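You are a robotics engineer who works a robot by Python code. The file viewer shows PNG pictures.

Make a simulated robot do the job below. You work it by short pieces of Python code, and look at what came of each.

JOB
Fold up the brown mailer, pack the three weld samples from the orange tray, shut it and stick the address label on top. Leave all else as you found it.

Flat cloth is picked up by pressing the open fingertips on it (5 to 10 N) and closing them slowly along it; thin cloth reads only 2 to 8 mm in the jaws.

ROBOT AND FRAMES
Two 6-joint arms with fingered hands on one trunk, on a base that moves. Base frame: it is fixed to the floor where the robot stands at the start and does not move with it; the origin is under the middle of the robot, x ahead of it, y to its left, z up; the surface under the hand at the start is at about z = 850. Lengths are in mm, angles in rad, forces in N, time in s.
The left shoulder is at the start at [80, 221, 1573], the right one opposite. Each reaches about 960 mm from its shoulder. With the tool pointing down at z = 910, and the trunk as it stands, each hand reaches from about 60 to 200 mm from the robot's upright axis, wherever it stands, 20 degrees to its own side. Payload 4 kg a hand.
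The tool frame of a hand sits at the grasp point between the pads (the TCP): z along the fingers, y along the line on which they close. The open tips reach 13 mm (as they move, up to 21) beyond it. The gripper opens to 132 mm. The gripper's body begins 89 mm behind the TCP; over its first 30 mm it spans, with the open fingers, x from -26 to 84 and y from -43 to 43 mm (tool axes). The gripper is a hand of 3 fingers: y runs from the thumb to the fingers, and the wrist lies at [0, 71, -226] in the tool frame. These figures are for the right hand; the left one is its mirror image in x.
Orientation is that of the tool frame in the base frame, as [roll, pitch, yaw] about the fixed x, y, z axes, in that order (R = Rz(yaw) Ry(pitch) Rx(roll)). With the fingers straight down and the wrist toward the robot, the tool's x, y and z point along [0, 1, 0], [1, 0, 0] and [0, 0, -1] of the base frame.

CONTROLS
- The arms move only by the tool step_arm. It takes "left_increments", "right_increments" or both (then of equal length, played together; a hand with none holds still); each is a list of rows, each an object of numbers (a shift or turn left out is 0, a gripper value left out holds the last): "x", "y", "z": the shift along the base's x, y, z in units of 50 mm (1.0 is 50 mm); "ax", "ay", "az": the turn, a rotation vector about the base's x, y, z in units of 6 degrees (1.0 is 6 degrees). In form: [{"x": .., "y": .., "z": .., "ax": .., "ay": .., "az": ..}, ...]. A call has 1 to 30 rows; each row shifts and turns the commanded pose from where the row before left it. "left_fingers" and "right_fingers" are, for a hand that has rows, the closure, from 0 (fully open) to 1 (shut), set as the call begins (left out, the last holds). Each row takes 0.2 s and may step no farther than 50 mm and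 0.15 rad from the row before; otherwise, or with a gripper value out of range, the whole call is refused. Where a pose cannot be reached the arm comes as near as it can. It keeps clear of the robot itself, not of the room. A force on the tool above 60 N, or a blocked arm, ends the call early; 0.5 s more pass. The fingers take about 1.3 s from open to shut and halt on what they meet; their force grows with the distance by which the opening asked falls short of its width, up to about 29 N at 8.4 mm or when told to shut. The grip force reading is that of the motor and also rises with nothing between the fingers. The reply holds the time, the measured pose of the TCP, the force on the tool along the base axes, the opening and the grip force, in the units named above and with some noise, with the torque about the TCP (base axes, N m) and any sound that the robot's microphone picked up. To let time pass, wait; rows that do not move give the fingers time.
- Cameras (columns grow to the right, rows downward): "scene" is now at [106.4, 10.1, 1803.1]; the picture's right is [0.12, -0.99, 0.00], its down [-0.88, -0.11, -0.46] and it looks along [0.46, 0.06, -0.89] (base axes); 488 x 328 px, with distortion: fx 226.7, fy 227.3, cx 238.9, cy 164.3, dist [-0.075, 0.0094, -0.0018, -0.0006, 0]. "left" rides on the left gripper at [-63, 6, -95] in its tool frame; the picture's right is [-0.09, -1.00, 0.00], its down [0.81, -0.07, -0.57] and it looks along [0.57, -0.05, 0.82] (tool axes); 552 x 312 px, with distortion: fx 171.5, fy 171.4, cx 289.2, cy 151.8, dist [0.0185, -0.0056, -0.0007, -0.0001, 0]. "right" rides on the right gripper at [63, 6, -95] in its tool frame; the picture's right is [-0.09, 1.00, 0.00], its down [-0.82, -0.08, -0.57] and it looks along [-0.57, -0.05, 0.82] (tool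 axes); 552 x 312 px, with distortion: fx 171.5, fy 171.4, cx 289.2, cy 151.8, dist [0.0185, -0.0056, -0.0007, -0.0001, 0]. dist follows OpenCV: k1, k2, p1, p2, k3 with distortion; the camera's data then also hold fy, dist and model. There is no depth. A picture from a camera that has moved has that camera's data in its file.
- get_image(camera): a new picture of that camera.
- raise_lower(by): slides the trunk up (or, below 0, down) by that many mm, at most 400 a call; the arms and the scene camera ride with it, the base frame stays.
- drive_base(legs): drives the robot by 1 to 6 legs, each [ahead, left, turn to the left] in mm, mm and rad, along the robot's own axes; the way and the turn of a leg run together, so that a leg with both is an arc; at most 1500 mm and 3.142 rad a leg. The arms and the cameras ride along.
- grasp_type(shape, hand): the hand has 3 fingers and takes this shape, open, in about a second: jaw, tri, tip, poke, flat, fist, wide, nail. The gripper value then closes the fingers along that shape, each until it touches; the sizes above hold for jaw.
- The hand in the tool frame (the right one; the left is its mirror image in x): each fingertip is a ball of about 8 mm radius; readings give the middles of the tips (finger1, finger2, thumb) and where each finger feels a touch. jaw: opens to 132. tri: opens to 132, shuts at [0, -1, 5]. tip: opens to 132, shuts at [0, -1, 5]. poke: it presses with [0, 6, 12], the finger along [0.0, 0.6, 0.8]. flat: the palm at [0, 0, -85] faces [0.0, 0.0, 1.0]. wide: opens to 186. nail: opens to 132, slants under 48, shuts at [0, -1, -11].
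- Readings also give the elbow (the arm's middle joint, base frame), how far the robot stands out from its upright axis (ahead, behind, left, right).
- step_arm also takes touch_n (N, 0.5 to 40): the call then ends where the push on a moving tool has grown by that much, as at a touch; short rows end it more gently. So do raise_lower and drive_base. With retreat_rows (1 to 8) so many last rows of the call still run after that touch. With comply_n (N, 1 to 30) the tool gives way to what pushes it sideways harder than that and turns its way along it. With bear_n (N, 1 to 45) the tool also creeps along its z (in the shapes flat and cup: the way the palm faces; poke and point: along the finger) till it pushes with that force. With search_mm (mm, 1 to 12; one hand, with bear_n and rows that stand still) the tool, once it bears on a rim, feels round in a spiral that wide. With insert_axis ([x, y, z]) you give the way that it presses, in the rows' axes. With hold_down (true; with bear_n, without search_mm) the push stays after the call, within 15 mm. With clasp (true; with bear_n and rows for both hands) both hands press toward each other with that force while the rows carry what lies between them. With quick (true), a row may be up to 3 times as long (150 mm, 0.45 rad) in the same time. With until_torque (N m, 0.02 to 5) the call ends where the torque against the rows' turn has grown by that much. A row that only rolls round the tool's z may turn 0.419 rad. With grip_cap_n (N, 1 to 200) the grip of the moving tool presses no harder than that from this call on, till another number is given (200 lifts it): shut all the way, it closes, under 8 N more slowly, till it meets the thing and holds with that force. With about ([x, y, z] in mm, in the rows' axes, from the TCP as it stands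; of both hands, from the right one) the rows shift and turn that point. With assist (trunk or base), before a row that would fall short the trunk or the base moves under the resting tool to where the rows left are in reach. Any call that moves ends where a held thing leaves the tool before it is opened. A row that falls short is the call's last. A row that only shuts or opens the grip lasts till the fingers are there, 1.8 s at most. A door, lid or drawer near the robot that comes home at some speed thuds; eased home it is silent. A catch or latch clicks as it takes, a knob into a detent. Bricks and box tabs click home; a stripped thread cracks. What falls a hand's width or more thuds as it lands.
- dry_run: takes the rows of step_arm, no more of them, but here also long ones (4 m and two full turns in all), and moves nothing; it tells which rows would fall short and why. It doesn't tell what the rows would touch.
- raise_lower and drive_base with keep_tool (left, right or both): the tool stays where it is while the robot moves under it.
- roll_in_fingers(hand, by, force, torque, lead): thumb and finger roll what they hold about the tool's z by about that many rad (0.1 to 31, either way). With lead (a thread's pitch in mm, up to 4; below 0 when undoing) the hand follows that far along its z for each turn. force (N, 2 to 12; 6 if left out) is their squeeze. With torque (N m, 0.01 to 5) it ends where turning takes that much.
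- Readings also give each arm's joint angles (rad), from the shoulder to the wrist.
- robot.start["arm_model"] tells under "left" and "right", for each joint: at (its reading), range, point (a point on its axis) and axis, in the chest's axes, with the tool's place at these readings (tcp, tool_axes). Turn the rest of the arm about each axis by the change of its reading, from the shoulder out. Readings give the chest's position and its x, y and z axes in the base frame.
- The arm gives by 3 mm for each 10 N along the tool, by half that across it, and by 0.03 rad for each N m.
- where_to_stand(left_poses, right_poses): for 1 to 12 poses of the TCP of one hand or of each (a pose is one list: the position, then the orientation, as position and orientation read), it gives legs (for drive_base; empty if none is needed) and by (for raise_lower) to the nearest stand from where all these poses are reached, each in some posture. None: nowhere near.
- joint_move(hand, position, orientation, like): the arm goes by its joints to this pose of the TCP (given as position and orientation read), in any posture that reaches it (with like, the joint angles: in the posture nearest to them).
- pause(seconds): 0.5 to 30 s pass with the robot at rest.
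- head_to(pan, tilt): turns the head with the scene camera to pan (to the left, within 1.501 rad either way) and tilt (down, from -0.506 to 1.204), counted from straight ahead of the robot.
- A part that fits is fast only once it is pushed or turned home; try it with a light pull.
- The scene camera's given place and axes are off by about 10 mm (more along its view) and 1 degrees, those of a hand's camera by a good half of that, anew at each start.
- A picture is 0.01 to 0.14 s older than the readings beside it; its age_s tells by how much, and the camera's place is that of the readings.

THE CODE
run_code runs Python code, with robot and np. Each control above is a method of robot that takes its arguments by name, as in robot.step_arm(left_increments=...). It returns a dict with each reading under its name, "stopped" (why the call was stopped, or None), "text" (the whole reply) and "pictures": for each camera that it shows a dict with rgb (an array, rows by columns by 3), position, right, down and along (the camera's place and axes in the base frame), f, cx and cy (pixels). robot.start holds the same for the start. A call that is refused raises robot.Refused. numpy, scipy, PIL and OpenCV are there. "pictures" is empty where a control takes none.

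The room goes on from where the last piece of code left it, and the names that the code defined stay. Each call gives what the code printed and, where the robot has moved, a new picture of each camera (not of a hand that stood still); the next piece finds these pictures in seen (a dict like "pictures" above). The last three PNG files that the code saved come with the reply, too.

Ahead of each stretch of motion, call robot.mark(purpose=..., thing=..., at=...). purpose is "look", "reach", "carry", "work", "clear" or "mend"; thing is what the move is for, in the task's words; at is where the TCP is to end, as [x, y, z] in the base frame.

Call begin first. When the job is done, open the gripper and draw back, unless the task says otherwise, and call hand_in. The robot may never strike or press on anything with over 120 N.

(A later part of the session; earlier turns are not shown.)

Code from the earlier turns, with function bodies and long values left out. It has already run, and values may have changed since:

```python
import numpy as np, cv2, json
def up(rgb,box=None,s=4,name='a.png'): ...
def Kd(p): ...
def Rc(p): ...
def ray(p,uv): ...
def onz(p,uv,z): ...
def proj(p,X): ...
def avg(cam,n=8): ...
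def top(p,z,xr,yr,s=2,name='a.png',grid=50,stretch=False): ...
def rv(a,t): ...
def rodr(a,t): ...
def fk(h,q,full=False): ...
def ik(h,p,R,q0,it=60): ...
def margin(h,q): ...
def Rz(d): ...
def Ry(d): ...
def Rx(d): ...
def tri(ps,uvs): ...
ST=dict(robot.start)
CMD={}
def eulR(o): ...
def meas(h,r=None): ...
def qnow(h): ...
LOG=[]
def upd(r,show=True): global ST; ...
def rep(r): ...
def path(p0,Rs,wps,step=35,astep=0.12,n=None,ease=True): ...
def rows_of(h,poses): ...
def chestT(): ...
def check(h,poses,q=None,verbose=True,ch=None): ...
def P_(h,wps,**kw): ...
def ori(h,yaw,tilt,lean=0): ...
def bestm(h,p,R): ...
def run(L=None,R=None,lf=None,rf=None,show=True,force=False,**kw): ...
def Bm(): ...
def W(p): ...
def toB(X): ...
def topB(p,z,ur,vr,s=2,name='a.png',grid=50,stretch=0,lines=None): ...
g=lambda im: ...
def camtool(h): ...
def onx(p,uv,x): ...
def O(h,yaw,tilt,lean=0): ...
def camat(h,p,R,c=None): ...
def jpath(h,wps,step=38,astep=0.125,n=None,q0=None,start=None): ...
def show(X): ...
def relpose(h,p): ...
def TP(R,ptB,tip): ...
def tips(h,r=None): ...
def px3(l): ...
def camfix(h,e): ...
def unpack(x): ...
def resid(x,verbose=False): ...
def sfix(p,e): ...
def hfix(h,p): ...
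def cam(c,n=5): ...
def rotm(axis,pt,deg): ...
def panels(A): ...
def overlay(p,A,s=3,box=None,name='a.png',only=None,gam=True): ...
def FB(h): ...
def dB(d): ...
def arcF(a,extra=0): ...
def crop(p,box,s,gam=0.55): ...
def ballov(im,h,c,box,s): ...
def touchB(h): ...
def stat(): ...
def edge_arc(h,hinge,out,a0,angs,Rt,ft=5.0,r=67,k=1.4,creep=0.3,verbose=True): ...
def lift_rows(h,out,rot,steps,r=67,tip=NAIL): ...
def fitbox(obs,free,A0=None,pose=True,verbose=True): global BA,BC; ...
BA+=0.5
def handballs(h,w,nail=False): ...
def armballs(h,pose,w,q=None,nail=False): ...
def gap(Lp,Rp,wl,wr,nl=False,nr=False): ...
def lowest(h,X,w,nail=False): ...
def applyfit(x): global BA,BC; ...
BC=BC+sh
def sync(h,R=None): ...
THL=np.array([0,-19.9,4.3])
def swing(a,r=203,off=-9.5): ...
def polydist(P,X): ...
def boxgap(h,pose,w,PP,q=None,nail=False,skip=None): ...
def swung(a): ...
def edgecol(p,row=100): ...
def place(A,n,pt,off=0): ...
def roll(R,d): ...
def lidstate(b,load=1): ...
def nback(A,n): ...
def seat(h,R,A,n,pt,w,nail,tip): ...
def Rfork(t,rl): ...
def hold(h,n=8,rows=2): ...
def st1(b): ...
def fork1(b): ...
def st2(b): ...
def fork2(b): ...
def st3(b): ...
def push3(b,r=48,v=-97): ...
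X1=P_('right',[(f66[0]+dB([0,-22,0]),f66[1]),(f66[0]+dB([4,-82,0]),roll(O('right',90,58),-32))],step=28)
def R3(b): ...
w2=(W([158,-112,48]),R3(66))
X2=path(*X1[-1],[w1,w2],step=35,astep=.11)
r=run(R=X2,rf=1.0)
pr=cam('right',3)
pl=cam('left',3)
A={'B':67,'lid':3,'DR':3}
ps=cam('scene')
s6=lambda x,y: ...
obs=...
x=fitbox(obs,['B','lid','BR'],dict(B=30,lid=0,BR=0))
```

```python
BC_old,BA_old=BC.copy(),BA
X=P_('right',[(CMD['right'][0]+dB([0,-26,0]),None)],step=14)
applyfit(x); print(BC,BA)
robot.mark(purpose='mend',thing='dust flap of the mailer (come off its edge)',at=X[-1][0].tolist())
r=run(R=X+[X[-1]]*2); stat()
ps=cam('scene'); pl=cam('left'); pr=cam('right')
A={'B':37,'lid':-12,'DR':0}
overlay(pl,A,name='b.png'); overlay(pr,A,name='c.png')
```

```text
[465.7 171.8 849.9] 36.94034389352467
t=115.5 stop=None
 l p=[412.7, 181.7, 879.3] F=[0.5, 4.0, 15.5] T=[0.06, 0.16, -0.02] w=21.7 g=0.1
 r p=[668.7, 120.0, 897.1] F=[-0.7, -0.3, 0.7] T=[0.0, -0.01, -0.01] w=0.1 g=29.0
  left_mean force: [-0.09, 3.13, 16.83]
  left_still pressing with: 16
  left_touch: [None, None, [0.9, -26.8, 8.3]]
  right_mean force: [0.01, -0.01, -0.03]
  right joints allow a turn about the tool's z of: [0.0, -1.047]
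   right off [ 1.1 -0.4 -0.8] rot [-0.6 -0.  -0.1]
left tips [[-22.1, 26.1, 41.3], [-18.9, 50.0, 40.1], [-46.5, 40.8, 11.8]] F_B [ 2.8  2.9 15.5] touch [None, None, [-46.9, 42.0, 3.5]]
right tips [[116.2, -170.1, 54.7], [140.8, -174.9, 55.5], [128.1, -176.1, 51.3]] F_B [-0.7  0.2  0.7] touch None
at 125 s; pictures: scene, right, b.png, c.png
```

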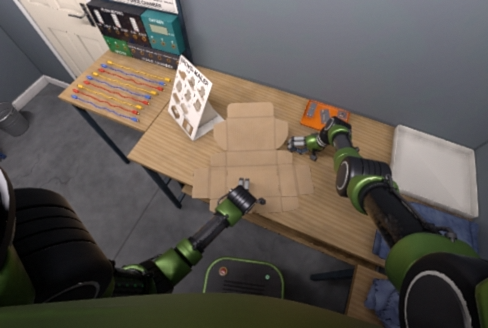

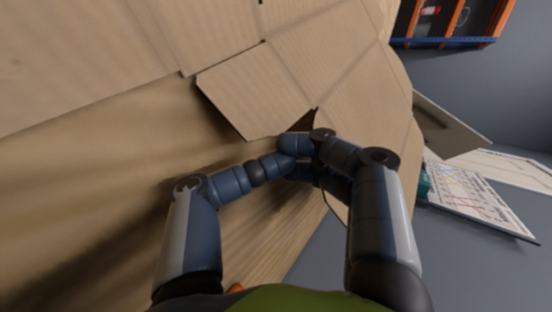

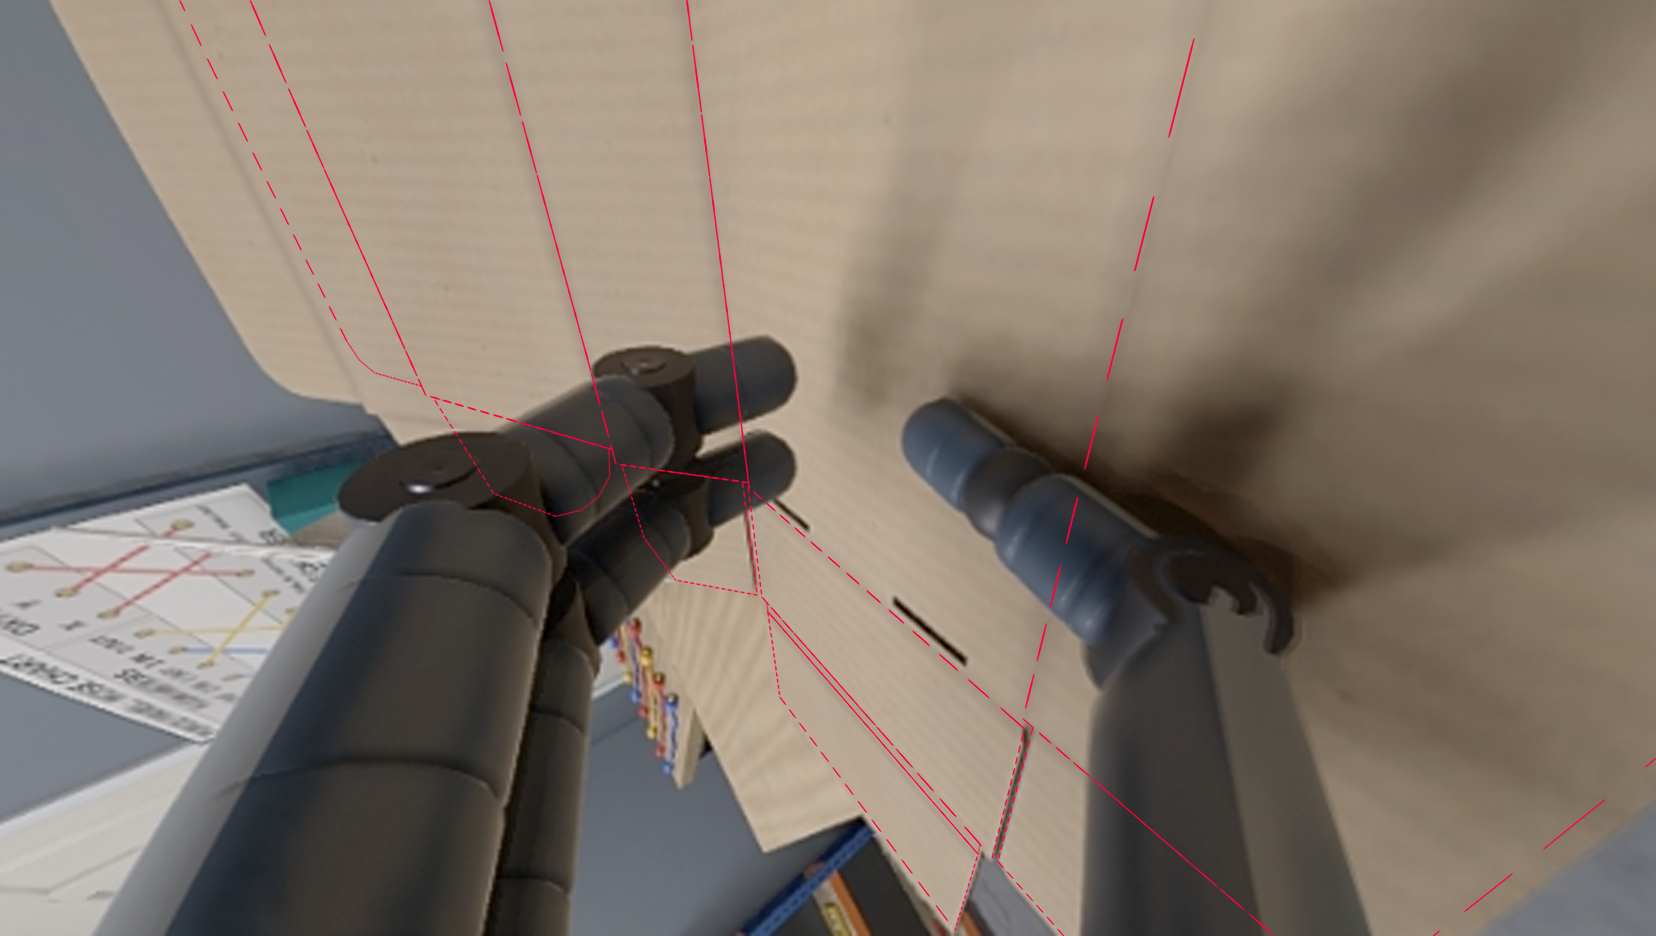

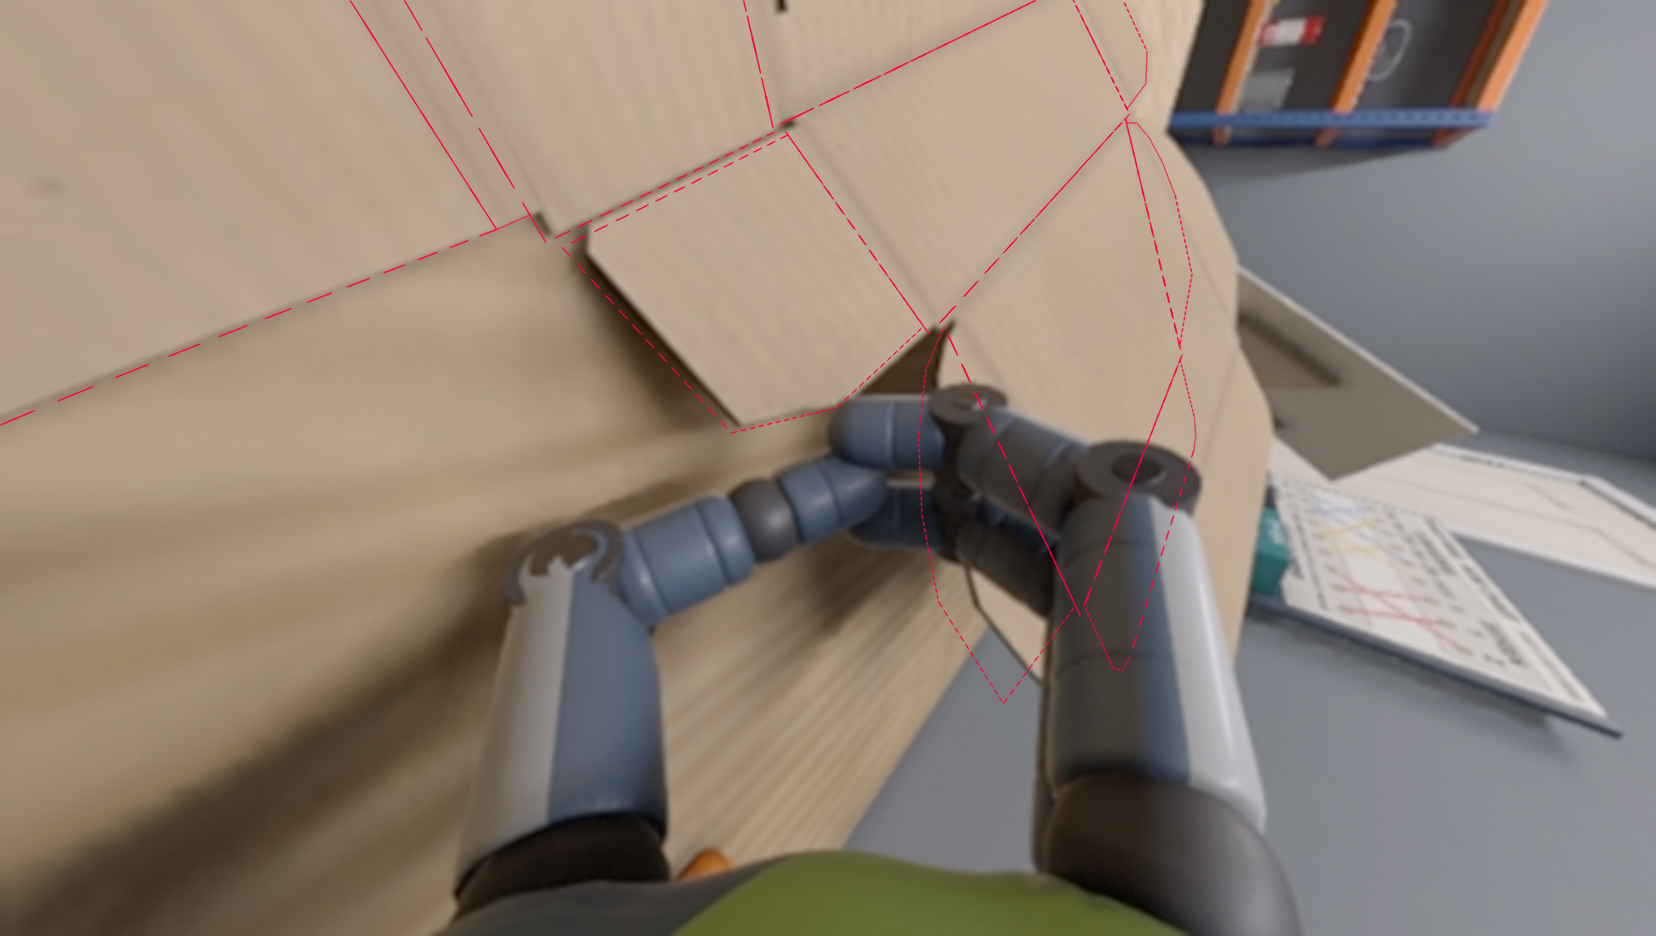

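```python
obs=[(ps,'base',(74,-115.5),s6(643,512)),(ps,'base',(74,115.5),s6(338,520)),(ps,'base',(-74,-115.5),s6(668,697)),
(ps,'SR2',(67.5,-256),s6(838,512)),(ps,'SR2',(-67.5,-256),s6(865,678)),(ps,'SL2',(67.5,256),s6(140,533)),(ps,'SL2',(-67.5,256),s6(132,708)),
(pr,'base',(74,-114),(787,125)),(pr,'SR',(75,-183.5),(552,235)),(pr,'BR',(124,-182),(738,424)),(pr,'lid',(142,-104.5),(952,323)),(pr,'lid',(142,104.5),(1128,118)),
(pr,'lid',(288,104.5),(1236,345)),(pl,'lid',(288,104.5),(366,411)),(pl,'tuck',((350,-82),(350,82)),(52,0)),(pl,'tuck',((350,-82),(350,82)),(240,335)),
(pl,'base',(-75,114),(1025,733)),(pl,'base',(-24,109.3),(895,600)),(pl,'base',(-54,109.3),(966,663)),(pl,'base',(24,109.3),(808,528))]
x=fitbox(obs,['B','lid','BR','tuck'],dict(B=30,lid=0,BR=0))
```

```text
shift [-0.4  0.4 -0.1] {'B': 37.3, 'lid': -1.7, 'BR': 1.9, 'tuck': 0.0} res [ 0.2 -0.5 -0.5  0.  -0.1 -0.  -1.1 -0.3 -0.2  0.3  1.1  0.2  0.6 -0.2
 -1.9 -0.6 -0.7  1.4  0.3  0.4 -2.  -2.2  0.3 -1.  -0.4 -0.9  0.5  1.4
 -0.1  0.1 -1.  -0.9 -1.4  1.2 -1.4  0.6 -0.3  1.3]
at 125 s; pictures: none, as the robot has not moved
```

```python
applyfit(x)
_BC,_BA=BC.copy(),BA
BC,BA=BC_old,BA_old; EDGE=np.array([W([-127+0.34*v,v,0]) for v in (-200,250)]); BC,BA=_BC,_BA
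def edgeu(v): e=toB(EDGE); return np.interp(v,[-1000,1000],[e[0,0]+(e[1,0]-e[0,0])*(t-e[0,1])/(e[1,1]-e[0,1]) for t in (-1000,1000)])
print(BC,BA,[round(edgeu(v)) for v in (0,40,60,75,115,256)])
A0=dict(B=37,lid=-2)
RH=O('right',82,28)
H=armballs('right',(np.zeros(3),RH),0,None,True); print('lowest balls',np.argsort(H[:,2]-H[:,3])[:4],np.sort(H[:,2]-H[:,3])[:4])
print(np.array(ST['right_fingertips']))
THC=np.array(ST['right_fingertips'])[2]
hp=TP(RH,[32,-45,10.5],THC)
XR=P_('right',[(CMD['right'][0]+dB([-15,-4,32]),None),(hp+[0,0,45],RH),(hp+[0,0,7],RH)],step=32)
check('right',XR); show(XR); print(gap(None,XR,22,0,False,True))
for p in XR: print(boxgap('right',p,0,{k:v for k,v in panels(A0).items() if k in('B','BR','DR','lid')},None,True),lowest('right',[p],0,True))
RLf2=O('left',-4,50)
def farc(F,r=53,v=58,off=10): return (TP(RLf2,place(dict(F=F),'F',(-74-r,v),-off),THL),RLf2)
XF=[farc(F) for F in range(0,176,12)]
check('left',path(*CMD['left'],XF[:1],step=60)+XF); print(gap(XF,[(hp,RH)],22,0,False,True))
for F,p in zip(range(0,176,12),XF):
    PP=panels(dict(A0,F=F)); print(F,boxgap('left',p,22,{k:PP[k] for k in('F','base')}),boxgap('right',(hp,RH),0,{k:PP[k] for k in('F','FR')},None,True))
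```

```text
[465.1 171.9 849.9] 36.8888245364737 [-139, -119, -109, -102, -82, -12]
lowest balls [20 21 22  0] [-1.2  1.3  3.8  4.3]
[[ 13.2   2.  -12.1]
 [-11.9   1.2 -12.3]
 [  0.7  -3.5 -13.2]]
right n 8 min margin 0.41 bad [] q [-0.34, 0.33, 1.11, -0.2, -1.5, -1.23]
[119, -166, 74] | [104, -148, 75] | [89, -124, 69] | [74, -100, 62] | [59, -76, 56] | [44, -52, 50] | [34, -36, 36] | [34, -36, 7]
[203, 183, 166, 137, 107, 78, 55, 50]
{'B': 65, 'lid': 68, 'BR': 32, 'DR': 35} [49]
{'B': 54, 'lid': 58, 'BR': 34, 'DR': 39} [55]
{'B': 42, 'lid': 45, 'BR': 38, 'DR': 41} [56]
{'B': 44, 'lid': 45, 'BR': 44, 'DR': 46} [56]
{'B': 47, 'lid': 55, 'BR': 52, 'DR': 61} [52]
{'B': 51, 'lid': 66, 'BR': 62, 'DR': 83} [47]
{'B': 46, 'lid': 73, 'BR': 65, 'DR': 93} [35]
{'B': 25, 'lid': 70, 'BR': 47, 'DR': 92} [6]
left n 17 min margin 0.49 bad [] q [-0.58, -0.14, 1.67, -0.13, -1.41, 0.82]
[97, 92, 86, 81, 77, 73, 71, 70, 70, 71, 66, 57, 48, 40, 33]
0 {'F': -1, 'base': 24} {'F': 77, 'FR': 88}
12 {'F': 0, 'base': 32} {'F': 77, 'FR': 87}
24 {'F': 1, 'base': 40} {'F': 77, 'FR': 87}
36 {'F': 1, 'base': 45} {'F': 74, 'FR': 84}
48 {'F': 1, 'base': 45} {'F': 67, 'FR': 78}
60 {'F': 1, 'base': 45} {'F': 57, 'FR': 69}
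72 {'F': 1, 'base': 45} {'F': 43, 'FR': 57}
84 {'F': 1, 'base': 45} {'F': 29, 'FR': 47}
96 {'F': 1, 'base': 45} {'F': 18, 'FR': 39}
108 {'F': 1, 'base': 45} {'F': 11, 'FR': 35}
120 {'F': 1, 'base': 42} {'F': 12, 'FR': 36}
132 {'F': 1, 'base': 37} {'F': 21, 'FR': 41}
144 {'F': 1, 'base': 30} {'F': 30, 'FR': 33}
156 {'F': 1, 'base': 22} {'F': 24, 'FR': 28}
168 {'F': 1, 'base': 12} {'F': 21, 'FR': 25}
at 125 s; pictures: none, as the robot has not moved
```

```python
RH=O('right',88,27)
hp=TP(RH,[32,-45,10.5],THC)
XR=P_('right',[(CMD['right'][0]+dB([-15,-4,30]),None),(hp+[0,0,42],RH),(hp+[0,0,5],RH)],step=32)
robot.mark(purpose='reach',thing='base of the mailer (hold it down)',at=hp.tolist())
r=run(R=XR,rf=0.97,show=False); print(r['stopped'])
robot.mark(purpose='work',thing='base of the mailer (hold it down)',at=hp.tolist())
r=hold('right',22,rows=4); rep(r); stat()
```

```text
None
t=129.4 stop=None
 l p=[412.3, 181.3, 879.6] F=[3.4, 4.3, 14.2] T=[0.03, 0.03, -0.03] w=20.7 g=0.1
 r p=[512.2, 162.7, 851.5] F=[-2.2, -8.0, 20.5] T=[-0.2, -0.16, -0.09] w=4.0 g=0.0
  left_mean force: [2.27, 4.98, 15.46]
  left_still pressing with: 16
  left_touch: [None, None, [0.9, -27.1, 8.7]]
  right_mean force: [-0.39, -4.68, 11.67]
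  right_still pressing with: 22
  right_touch: [None, None, [-0.3, -11.0, -7.8]]
  right joints allow a turn about the tool's z of: [1.222, -1.396]
left tips [[-22.3, 25.6, 41.6], [-19.2, 49.5, 40.5], [-45.4, 39.7, 10.2]] F_B [ 5.3  1.4 14.2] touch [None, None, [-46.9, 41.4, 3.2]]
right tips [[20.7, -30.6, 16.1], [44.0, -32.2, 15.4], [31.6, -48.2, 11.8]] F_B [-6.6 -5.1 20.5] touch [None, None, [31.8, -49.0, 3.8]]
at 129 s; pictures: scene, right
```

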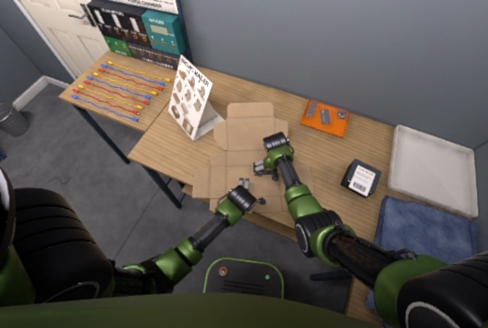

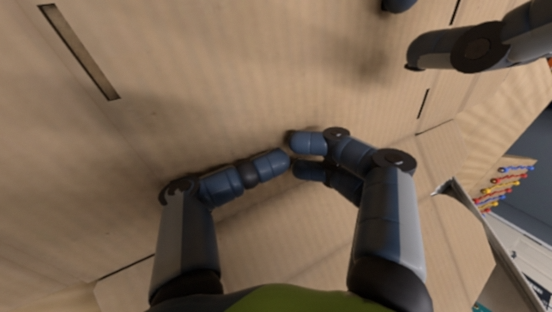

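```python
sync('left')
LP=lambda p,R=None: (TP(RLf2 if R is None else R,p,THL),RLf2 if R is None else R)
XL=P_('left',[LP([-58,44,32]),LP([-150,58,28]),LP([-163,58,10])],step=34)
robot.mark(purpose='reach',thing='front wall of the mailer',at=farc(0)[0].tolist())
r=run(L=XL,show=False); sync('left'); stat()
pl=cam('left',3); pr=cam('right',3); overlay(pl,A0,name='b.png'); overlay(pr,A0,name='c.png')
```

```text
left tips [[-137.1, 47.4, 33.3], [-138.8, 71.4, 32.1], [-163.9, 56.8, 2.3]] F_B [-0.7  0.4  0.7] touch None
right tips [[21.5, -28.2, 22.0], [44.8, -29.7, 21.2], [32.1, -48.7, 12.4]] F_B [-6.   3.  22.9] touch [None, None, [32.1, -48.9, 3.1]]
at 132 s; pictures: scene, right, left, b.png, c.png
```

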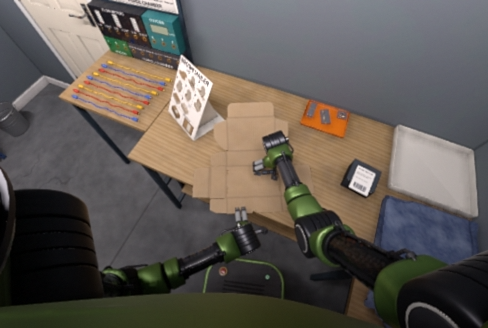

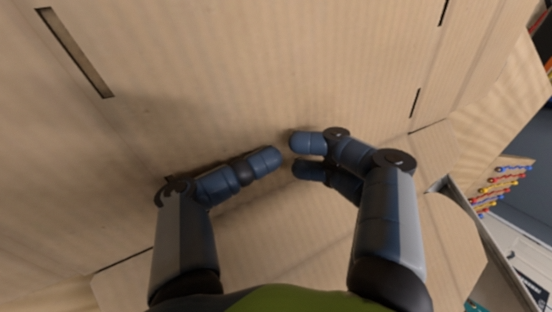

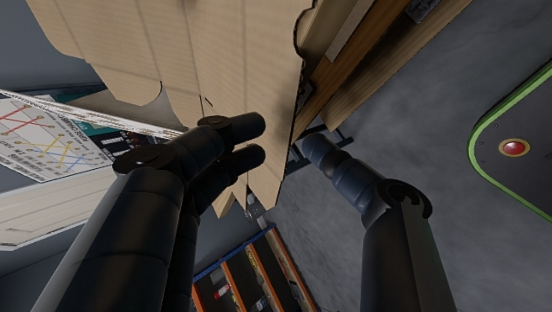

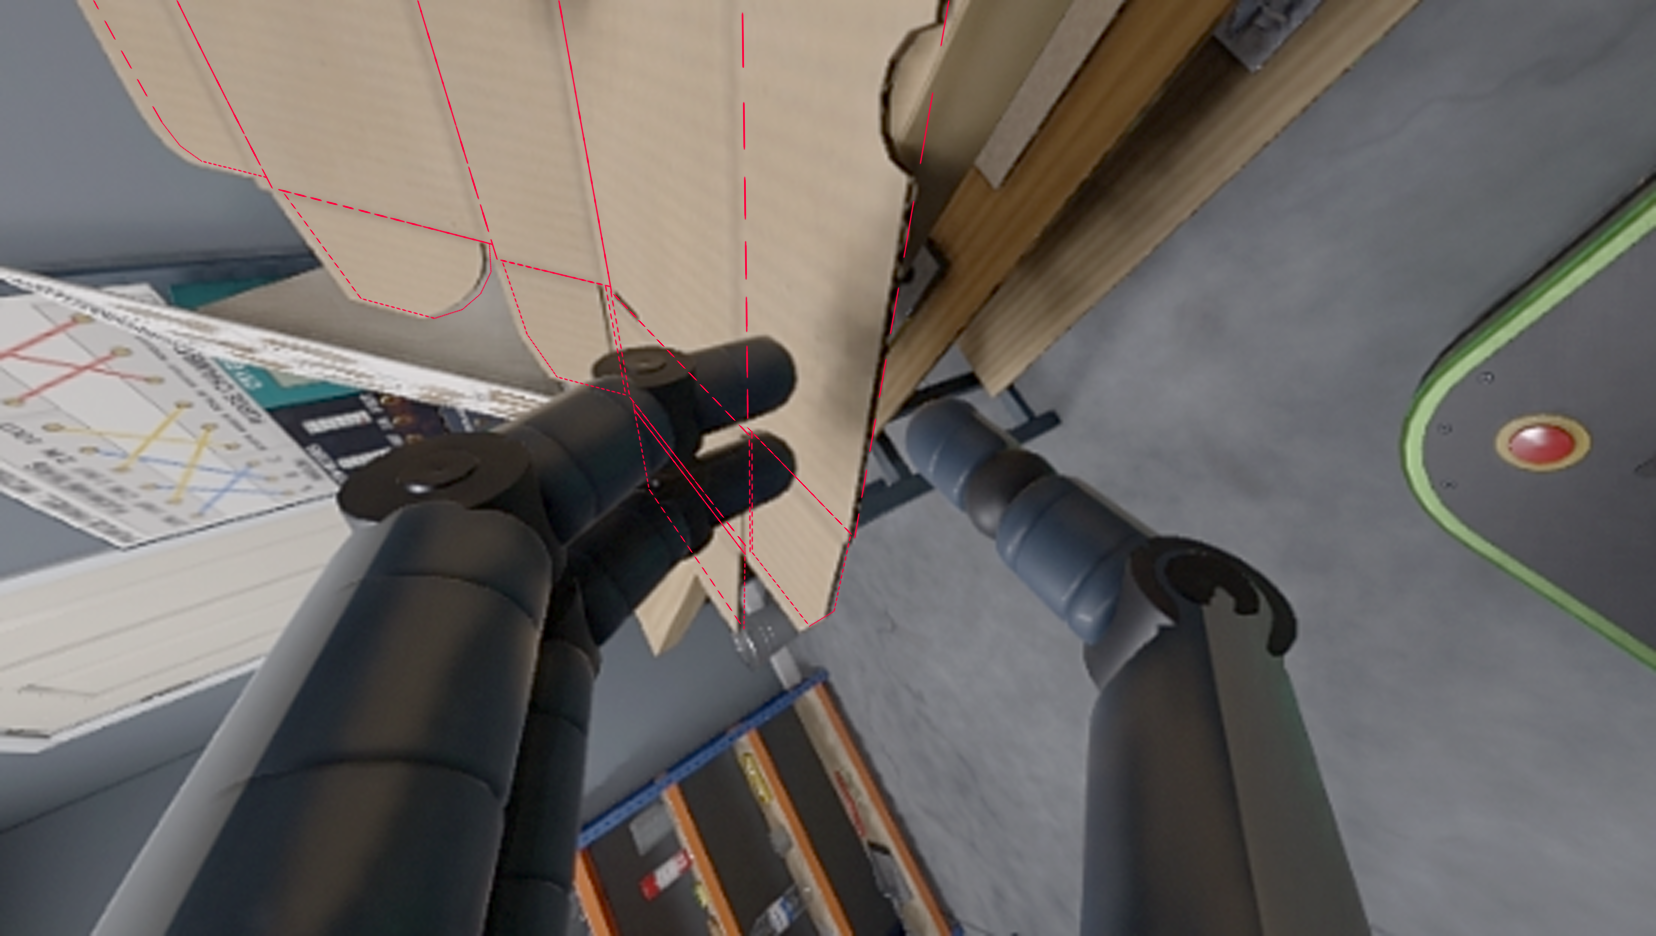

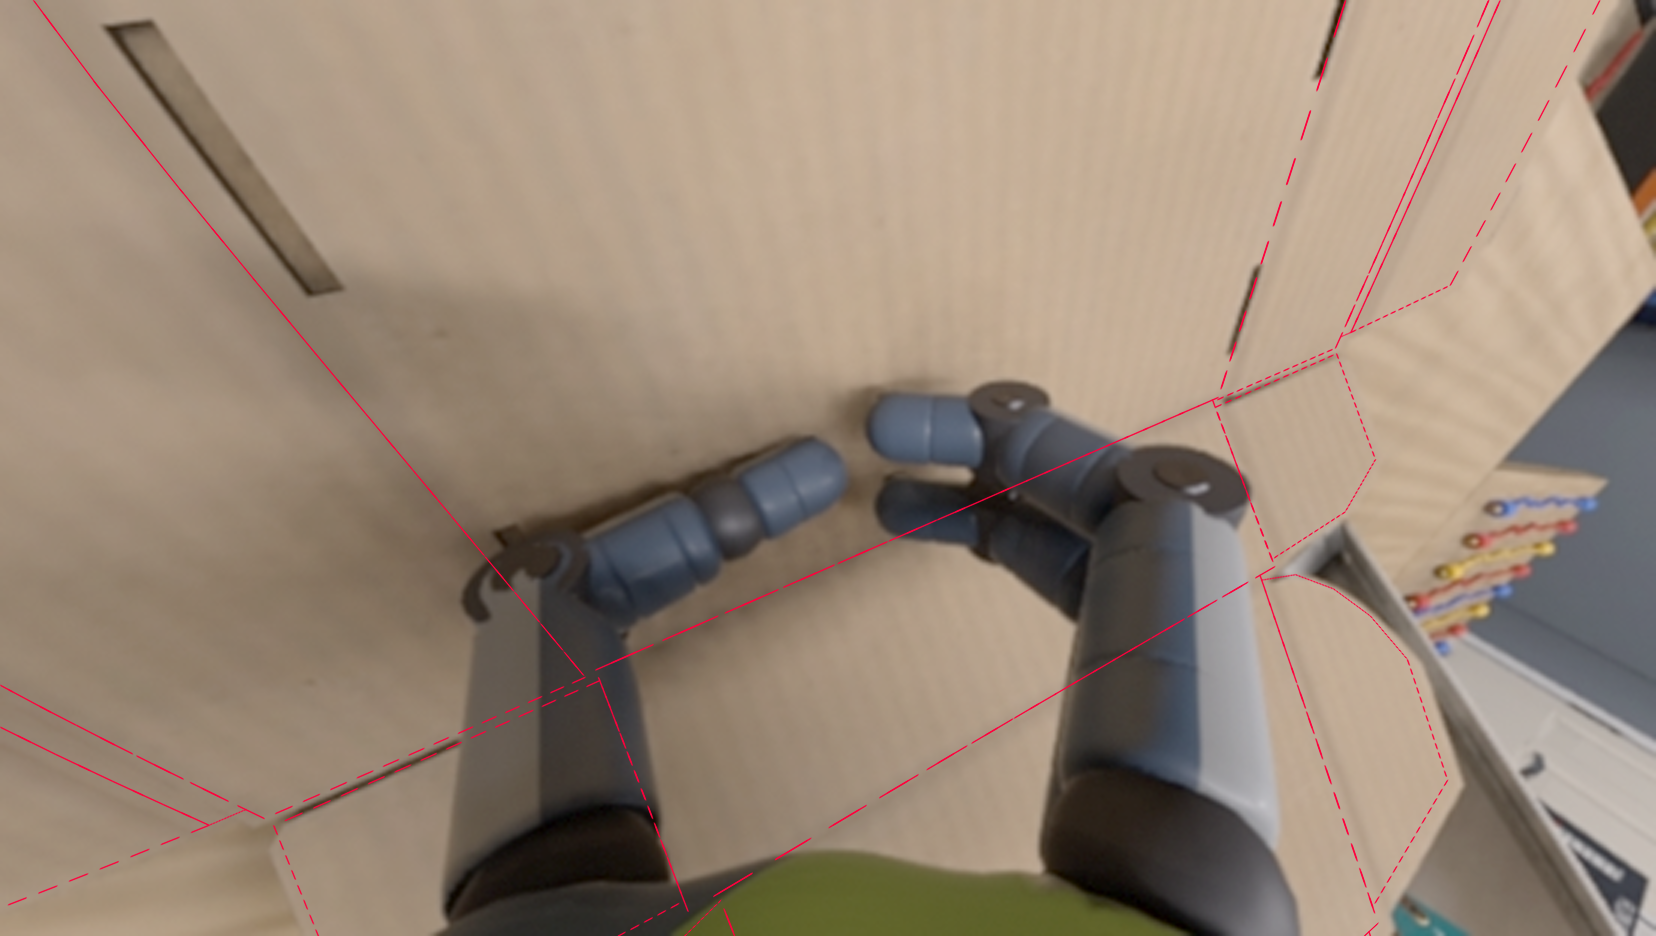

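```python
def mom(h,c,ax,r=None):
    r=r or ST; F=np.array(r.get(h+'_mean force',r[h+'_contact_force']))@Bm(); t=touchB(h)
    t=[k for k in t if k] if t else []
    if not t: return F.round(2),None
    return F.round(2),round(float(np.cross(np.array(t[-1])-c,-F)@ax),0),t
XL=P_('left',[LP([-157,58,-11]),LP([-130,58,-11])],step=22)
XA=[farc(F) for F in range(10,91,16)]
robot.mark(purpose='work',thing='front wall of the mailer (fold it)',at=farc(170)[0].tolist())
r=run(L=XL+XA+[XA[-1]]*5,show=False); print(r['stopped'],r['clock']); stat(); print(mom('left',[-74,0,1],[0,1,0]))
pl=cam('left',3); pr=cam('right',3); A=dict(A0,F=90); overlay(pl,A,name='b.png'); overlay(pr,A,name='c.png')
```

```text
None 135.7
left tips [[-57.7, 46.8, 83.7], [-59.3, 70.9, 82.6], [-83.7, 57.2, 54.0]] F_B [-3.2 -0.6 -0.6] touch [None, None, [-75.8, 56.0, 56.3]]
right tips [[25.7, -28.5, 21.1], [49.0, -30.0, 20.5], [37.1, -48.3, 13.1]] F_B [ 2.9  2.9 20.6] touch [None, None, [36.2, -49.2, 2.8]]
(array([-3.9,  0.9, -2.6]), 223.0, [[-75.8, 56.0, 56.3]])
at 136 s; pictures: scene, right, left, b.png, c.png
```

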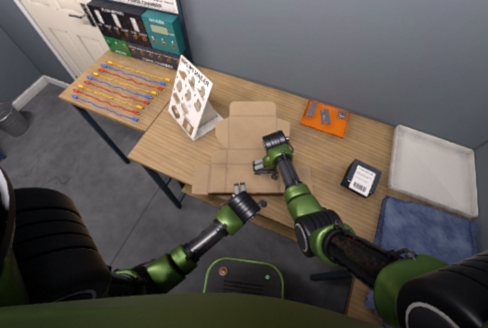

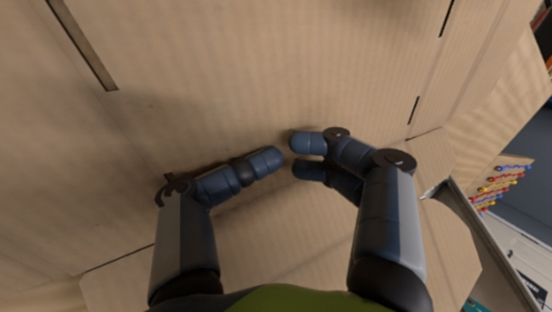

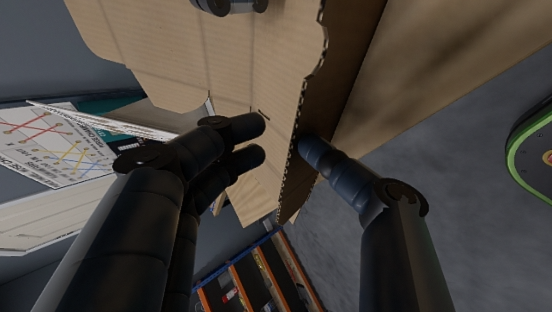

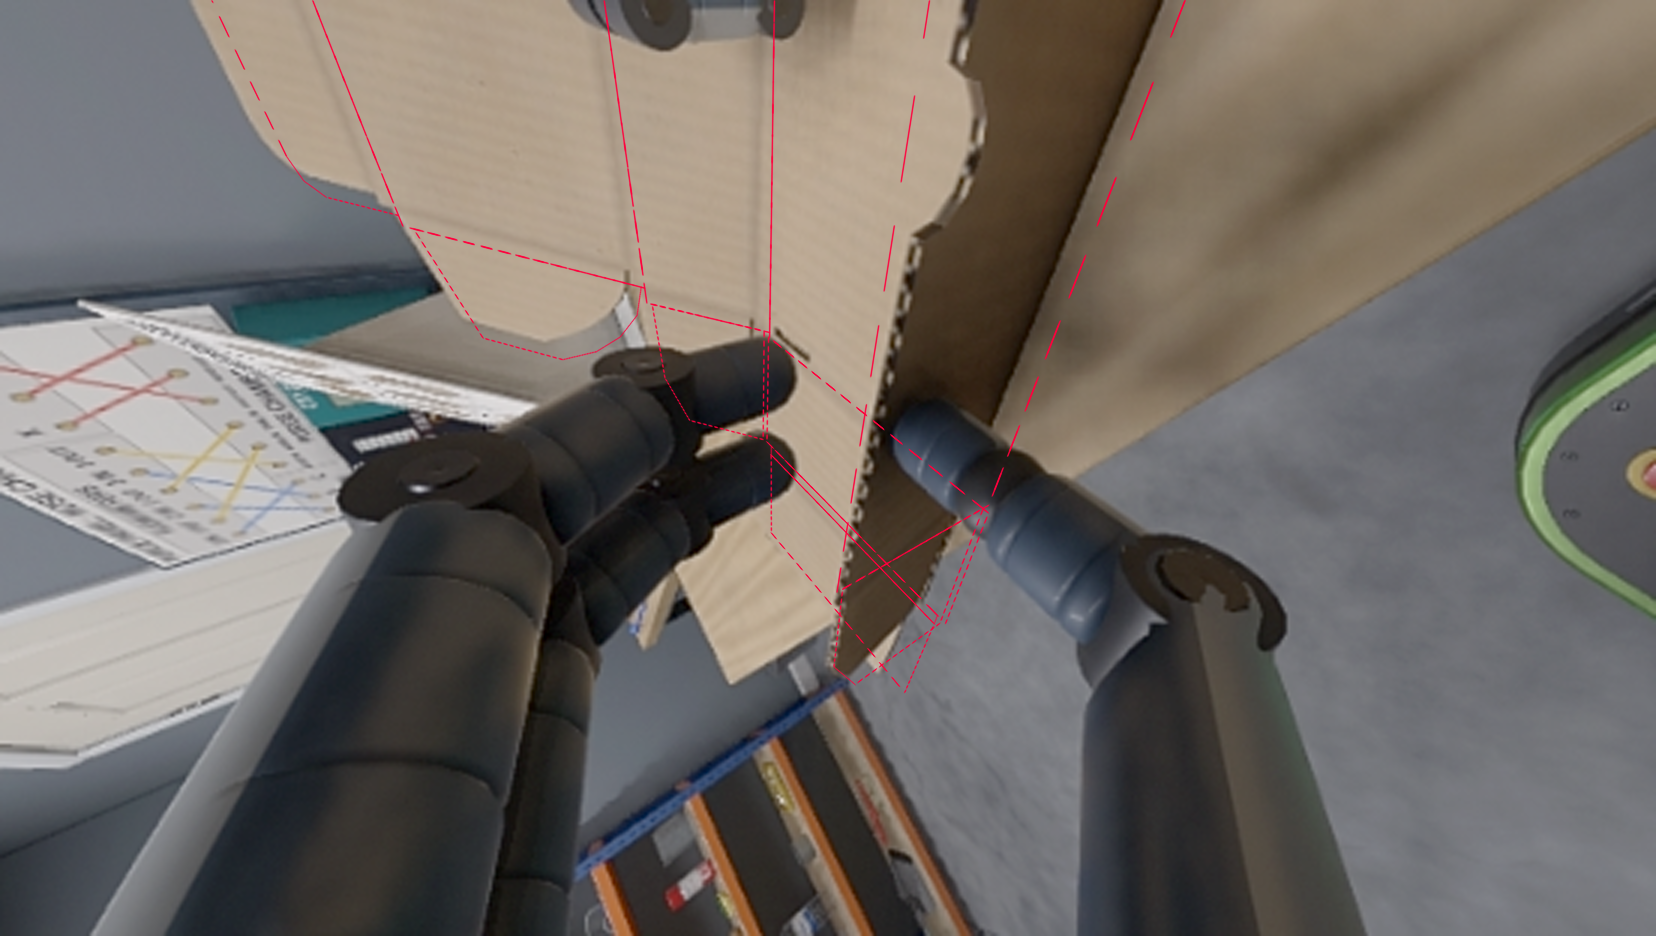

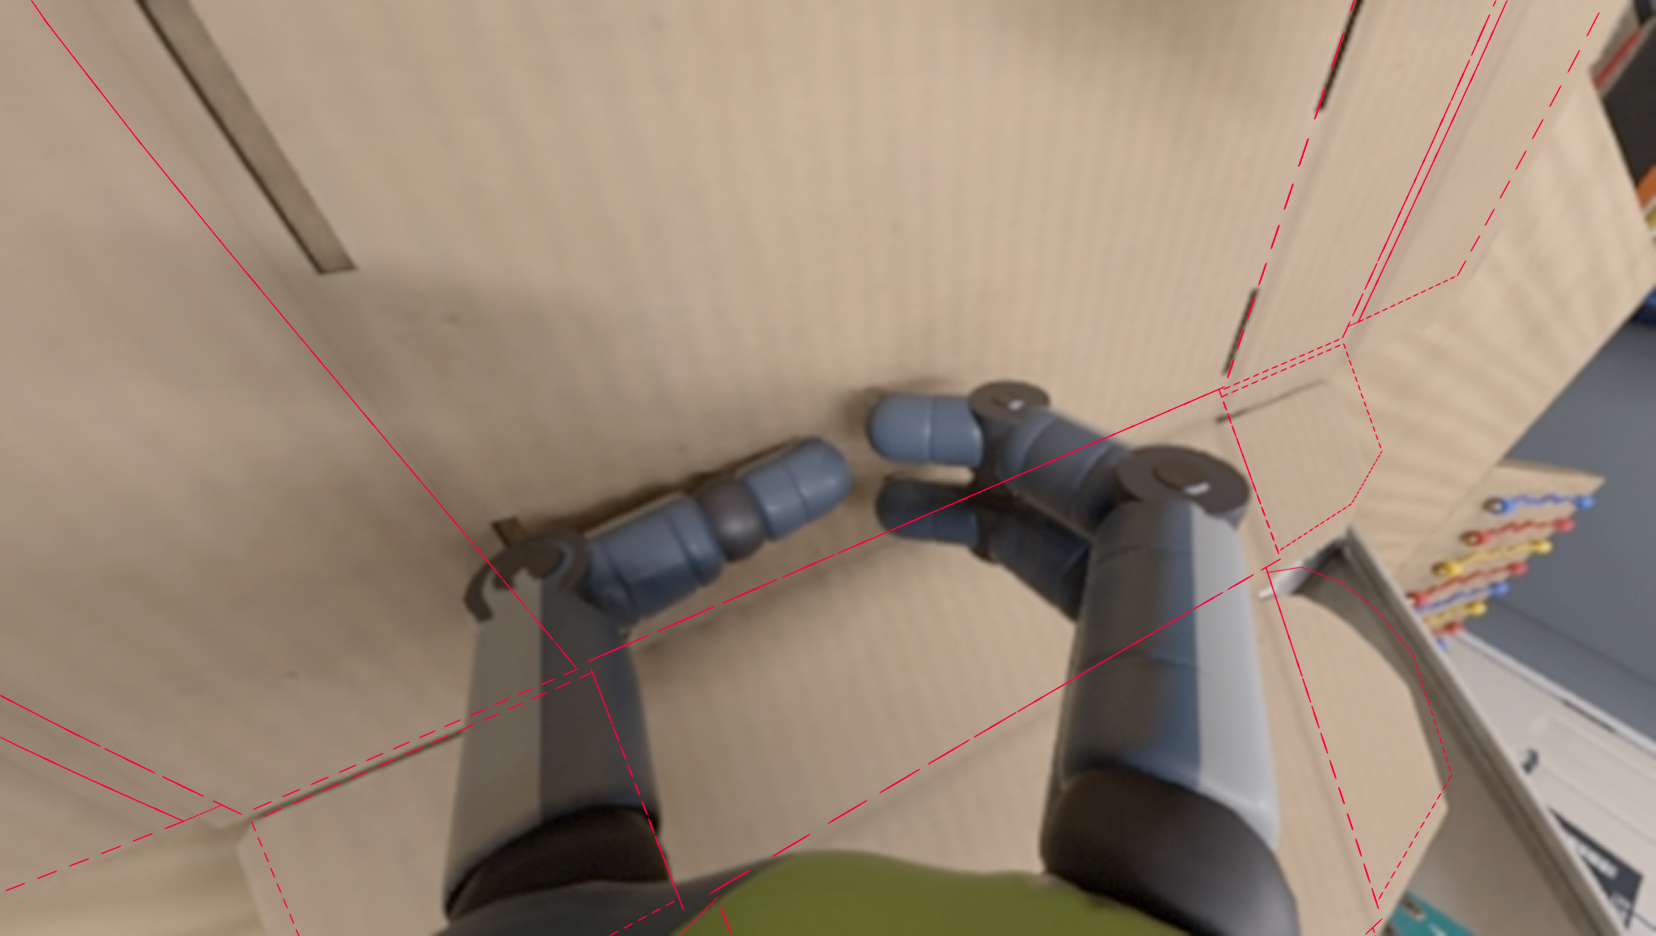

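```python
obs=[(pr,'base',(-24,-109.3),(338,270)),(pr,'base',(75,114),(1218,420)),(pr,'base',(24,109.3),(1255,290)),(pr,'base',(54,109.3),(1226,373)),(pr,'base',(-24,109.3),(1321,110)),(pr,'SR',(75,-183.5),(220,828)),
(pl,'base',(75,114),(752,320)),(pl,'lid',(142,104.5),(626,270)),(pl,'lid',(288,104.5),(378,203)),(pl,'F',((-141,-100),(-141,100)),(910,270)),(pl,'F',((-141,-100),(-141,100)),(850,560))]
x=fitbox(obs,['F','B'],dict(A0,F=85)); applyfit(x)
for s in (2,2,4):
    r=upd(robot.pause(seconds=s),False); print(r['clock'],mom('left',[-74,0,1],[0,1,0]))
```

```text
shift [ 6.5  2.3 -2.7] {'F': 78.4, 'B': 38.7} res [-0.7  0.1 -1.7 -0.2 -1.  -0.1 -1.3  0.1 -1.6  0.8  0.9 -2.9  0.6  0.9
  1.6  1.5 -0.   0.4  0.6 -0.8]
137.7 (array([-3.1,  0.5,  0.2]), 166.0, [[-86.5, 50.2, 55.0]])
139.7 (array([-3.2,  0.7,  0.3]), 166.0, [[-85.7, 49.8, 54.7]])
143.7 (array([-3.1,  0.8,  0.2]), 170.0, [[-85.2, 49.8, 55.9]])
at 144 s; pictures: scene
```

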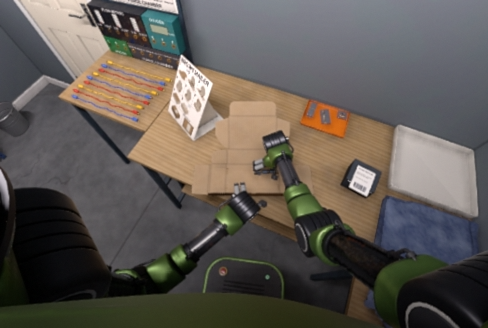

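```python
RLf2=CMD['left'][1]
def farc(F,r=52,v=50,off=9.5): return (TP(RLf2,place(dict(F=F),'F',(-74-r,v),-off),THL),RLf2)
XA=[farc(F) for F in (92,106,120,134)]
print(gap(XA+[farc(172)],None,22,4,False,True))
r=run(L=XA+[XA[-1]]*5,show=False); print(r['stopped'],r['clock']); print(mom('left',[-74,0,1],[0,1,0]))
XA=[farc(F) for F in (146,158,168)]
r=run(L=XA+[XA[-1]]*5,show=False); print(r['stopped'],r['clock']); stat(); print(mom('left',[-74,0,1],[0,1,0]))
pl=cam('left',3); A=dict(A0,F=168); overlay(pl,A,name='b.png')
```

```text
[67, 65, 58, 50, 29]
None 146.1
(array([-4.4,  0.5,  2. ]), 235.0, [[-36.8, 45.7, 37.6]])
None 148.4
left tips [[-3.4, 41.5, 62.3], [-6.2, 65.5, 61.1], [-27.5, 50.0, 37.7]] F_B [-16.1   9.1  33.3] touch [None, None, [-18.7, 46.7, 31.6]]
right tips [[20.5, -32.5, 22.5], [43.8, -33.0, 22.1], [33.1, -52.8, 12.5]] F_B [ 8.1 -5.7 20.7] touch [None, None, [32.5, -52.3, 5.2]]
(array([-17.7,   6.2,  25.1]), 1927.0, [[-18.7, 46.7, 31.6]])
at 148 s; pictures: scene, left, b.png
```

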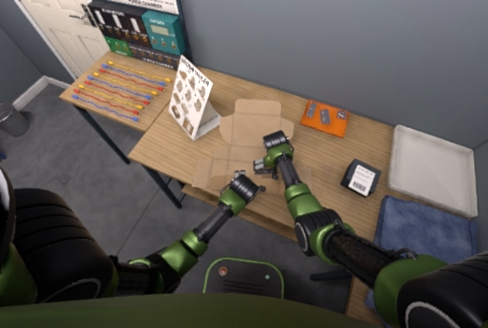

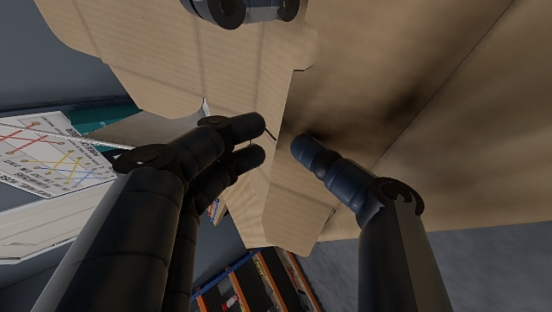

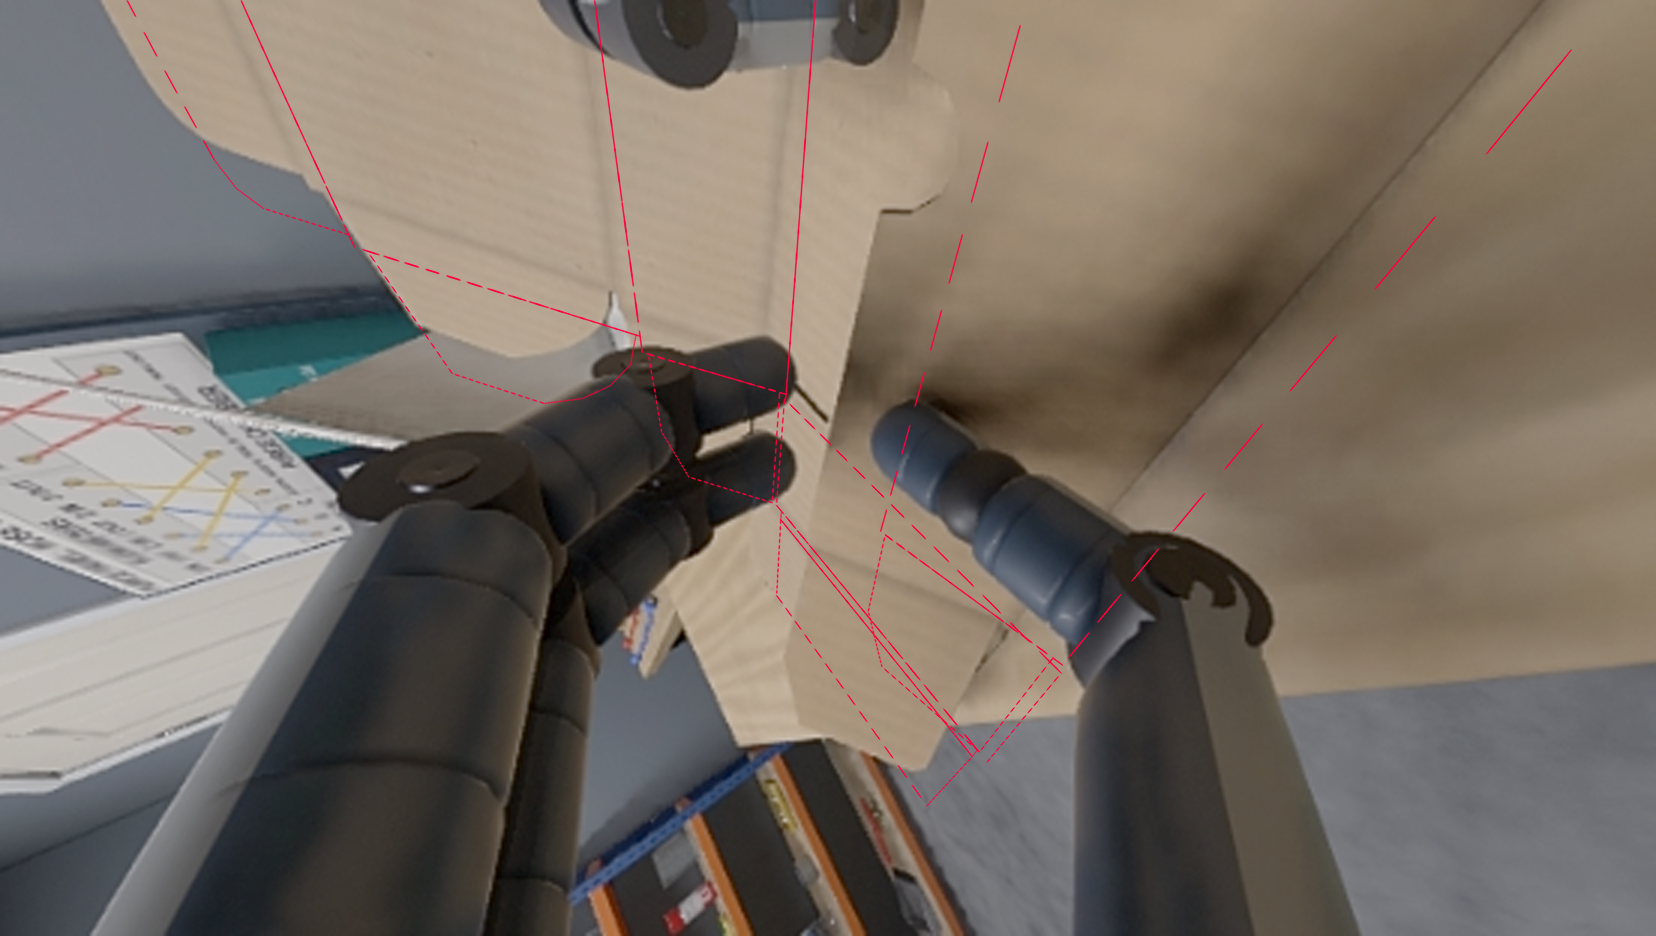

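```python
XA=P_('left',[(meas('left')[0]+dB([-1,0,3]),RLf2)],step=12)
r=run(L=XA+[XA[-1]]*5,show=False); print(r['stopped'],r['clock']); stat(); print(mom('left',[-74,0,1],[0,1,0]))
pl=cam('left',3); pr=cam('right',3); ps=cam('scene'); A=dict(A0,F=140); overlay(pl,A,name='b.png'); overlay(pr,A,name='c.png'); overlay(ps,A,s=6,box=(170,80,360,240),name='a.png')
```

```text
None 150.5
left tips [[-6.6, 41.2, 68.2], [-9.4, 65.1, 67.0], [-37.2, 50.0, 31.8]] F_B [-9.6 -1.6  8.2] touch [None, None, [-29.9, 45.1, 24.6]]
right tips [[20.1, -32.0, 18.7], [43.4, -32.4, 18.2], [32.0, -52.3, 11.6]] F_B [ 4.7 -1.8 20.2] touch [None, None, [32.2, -52.4, 2.6]]
(array([-6.4,  0.2, 16.1]), 859.0, [[-29.9, 45.1, 24.6]])
at 150 s; pictures: scene, left, b.png, c.png, a.png
```

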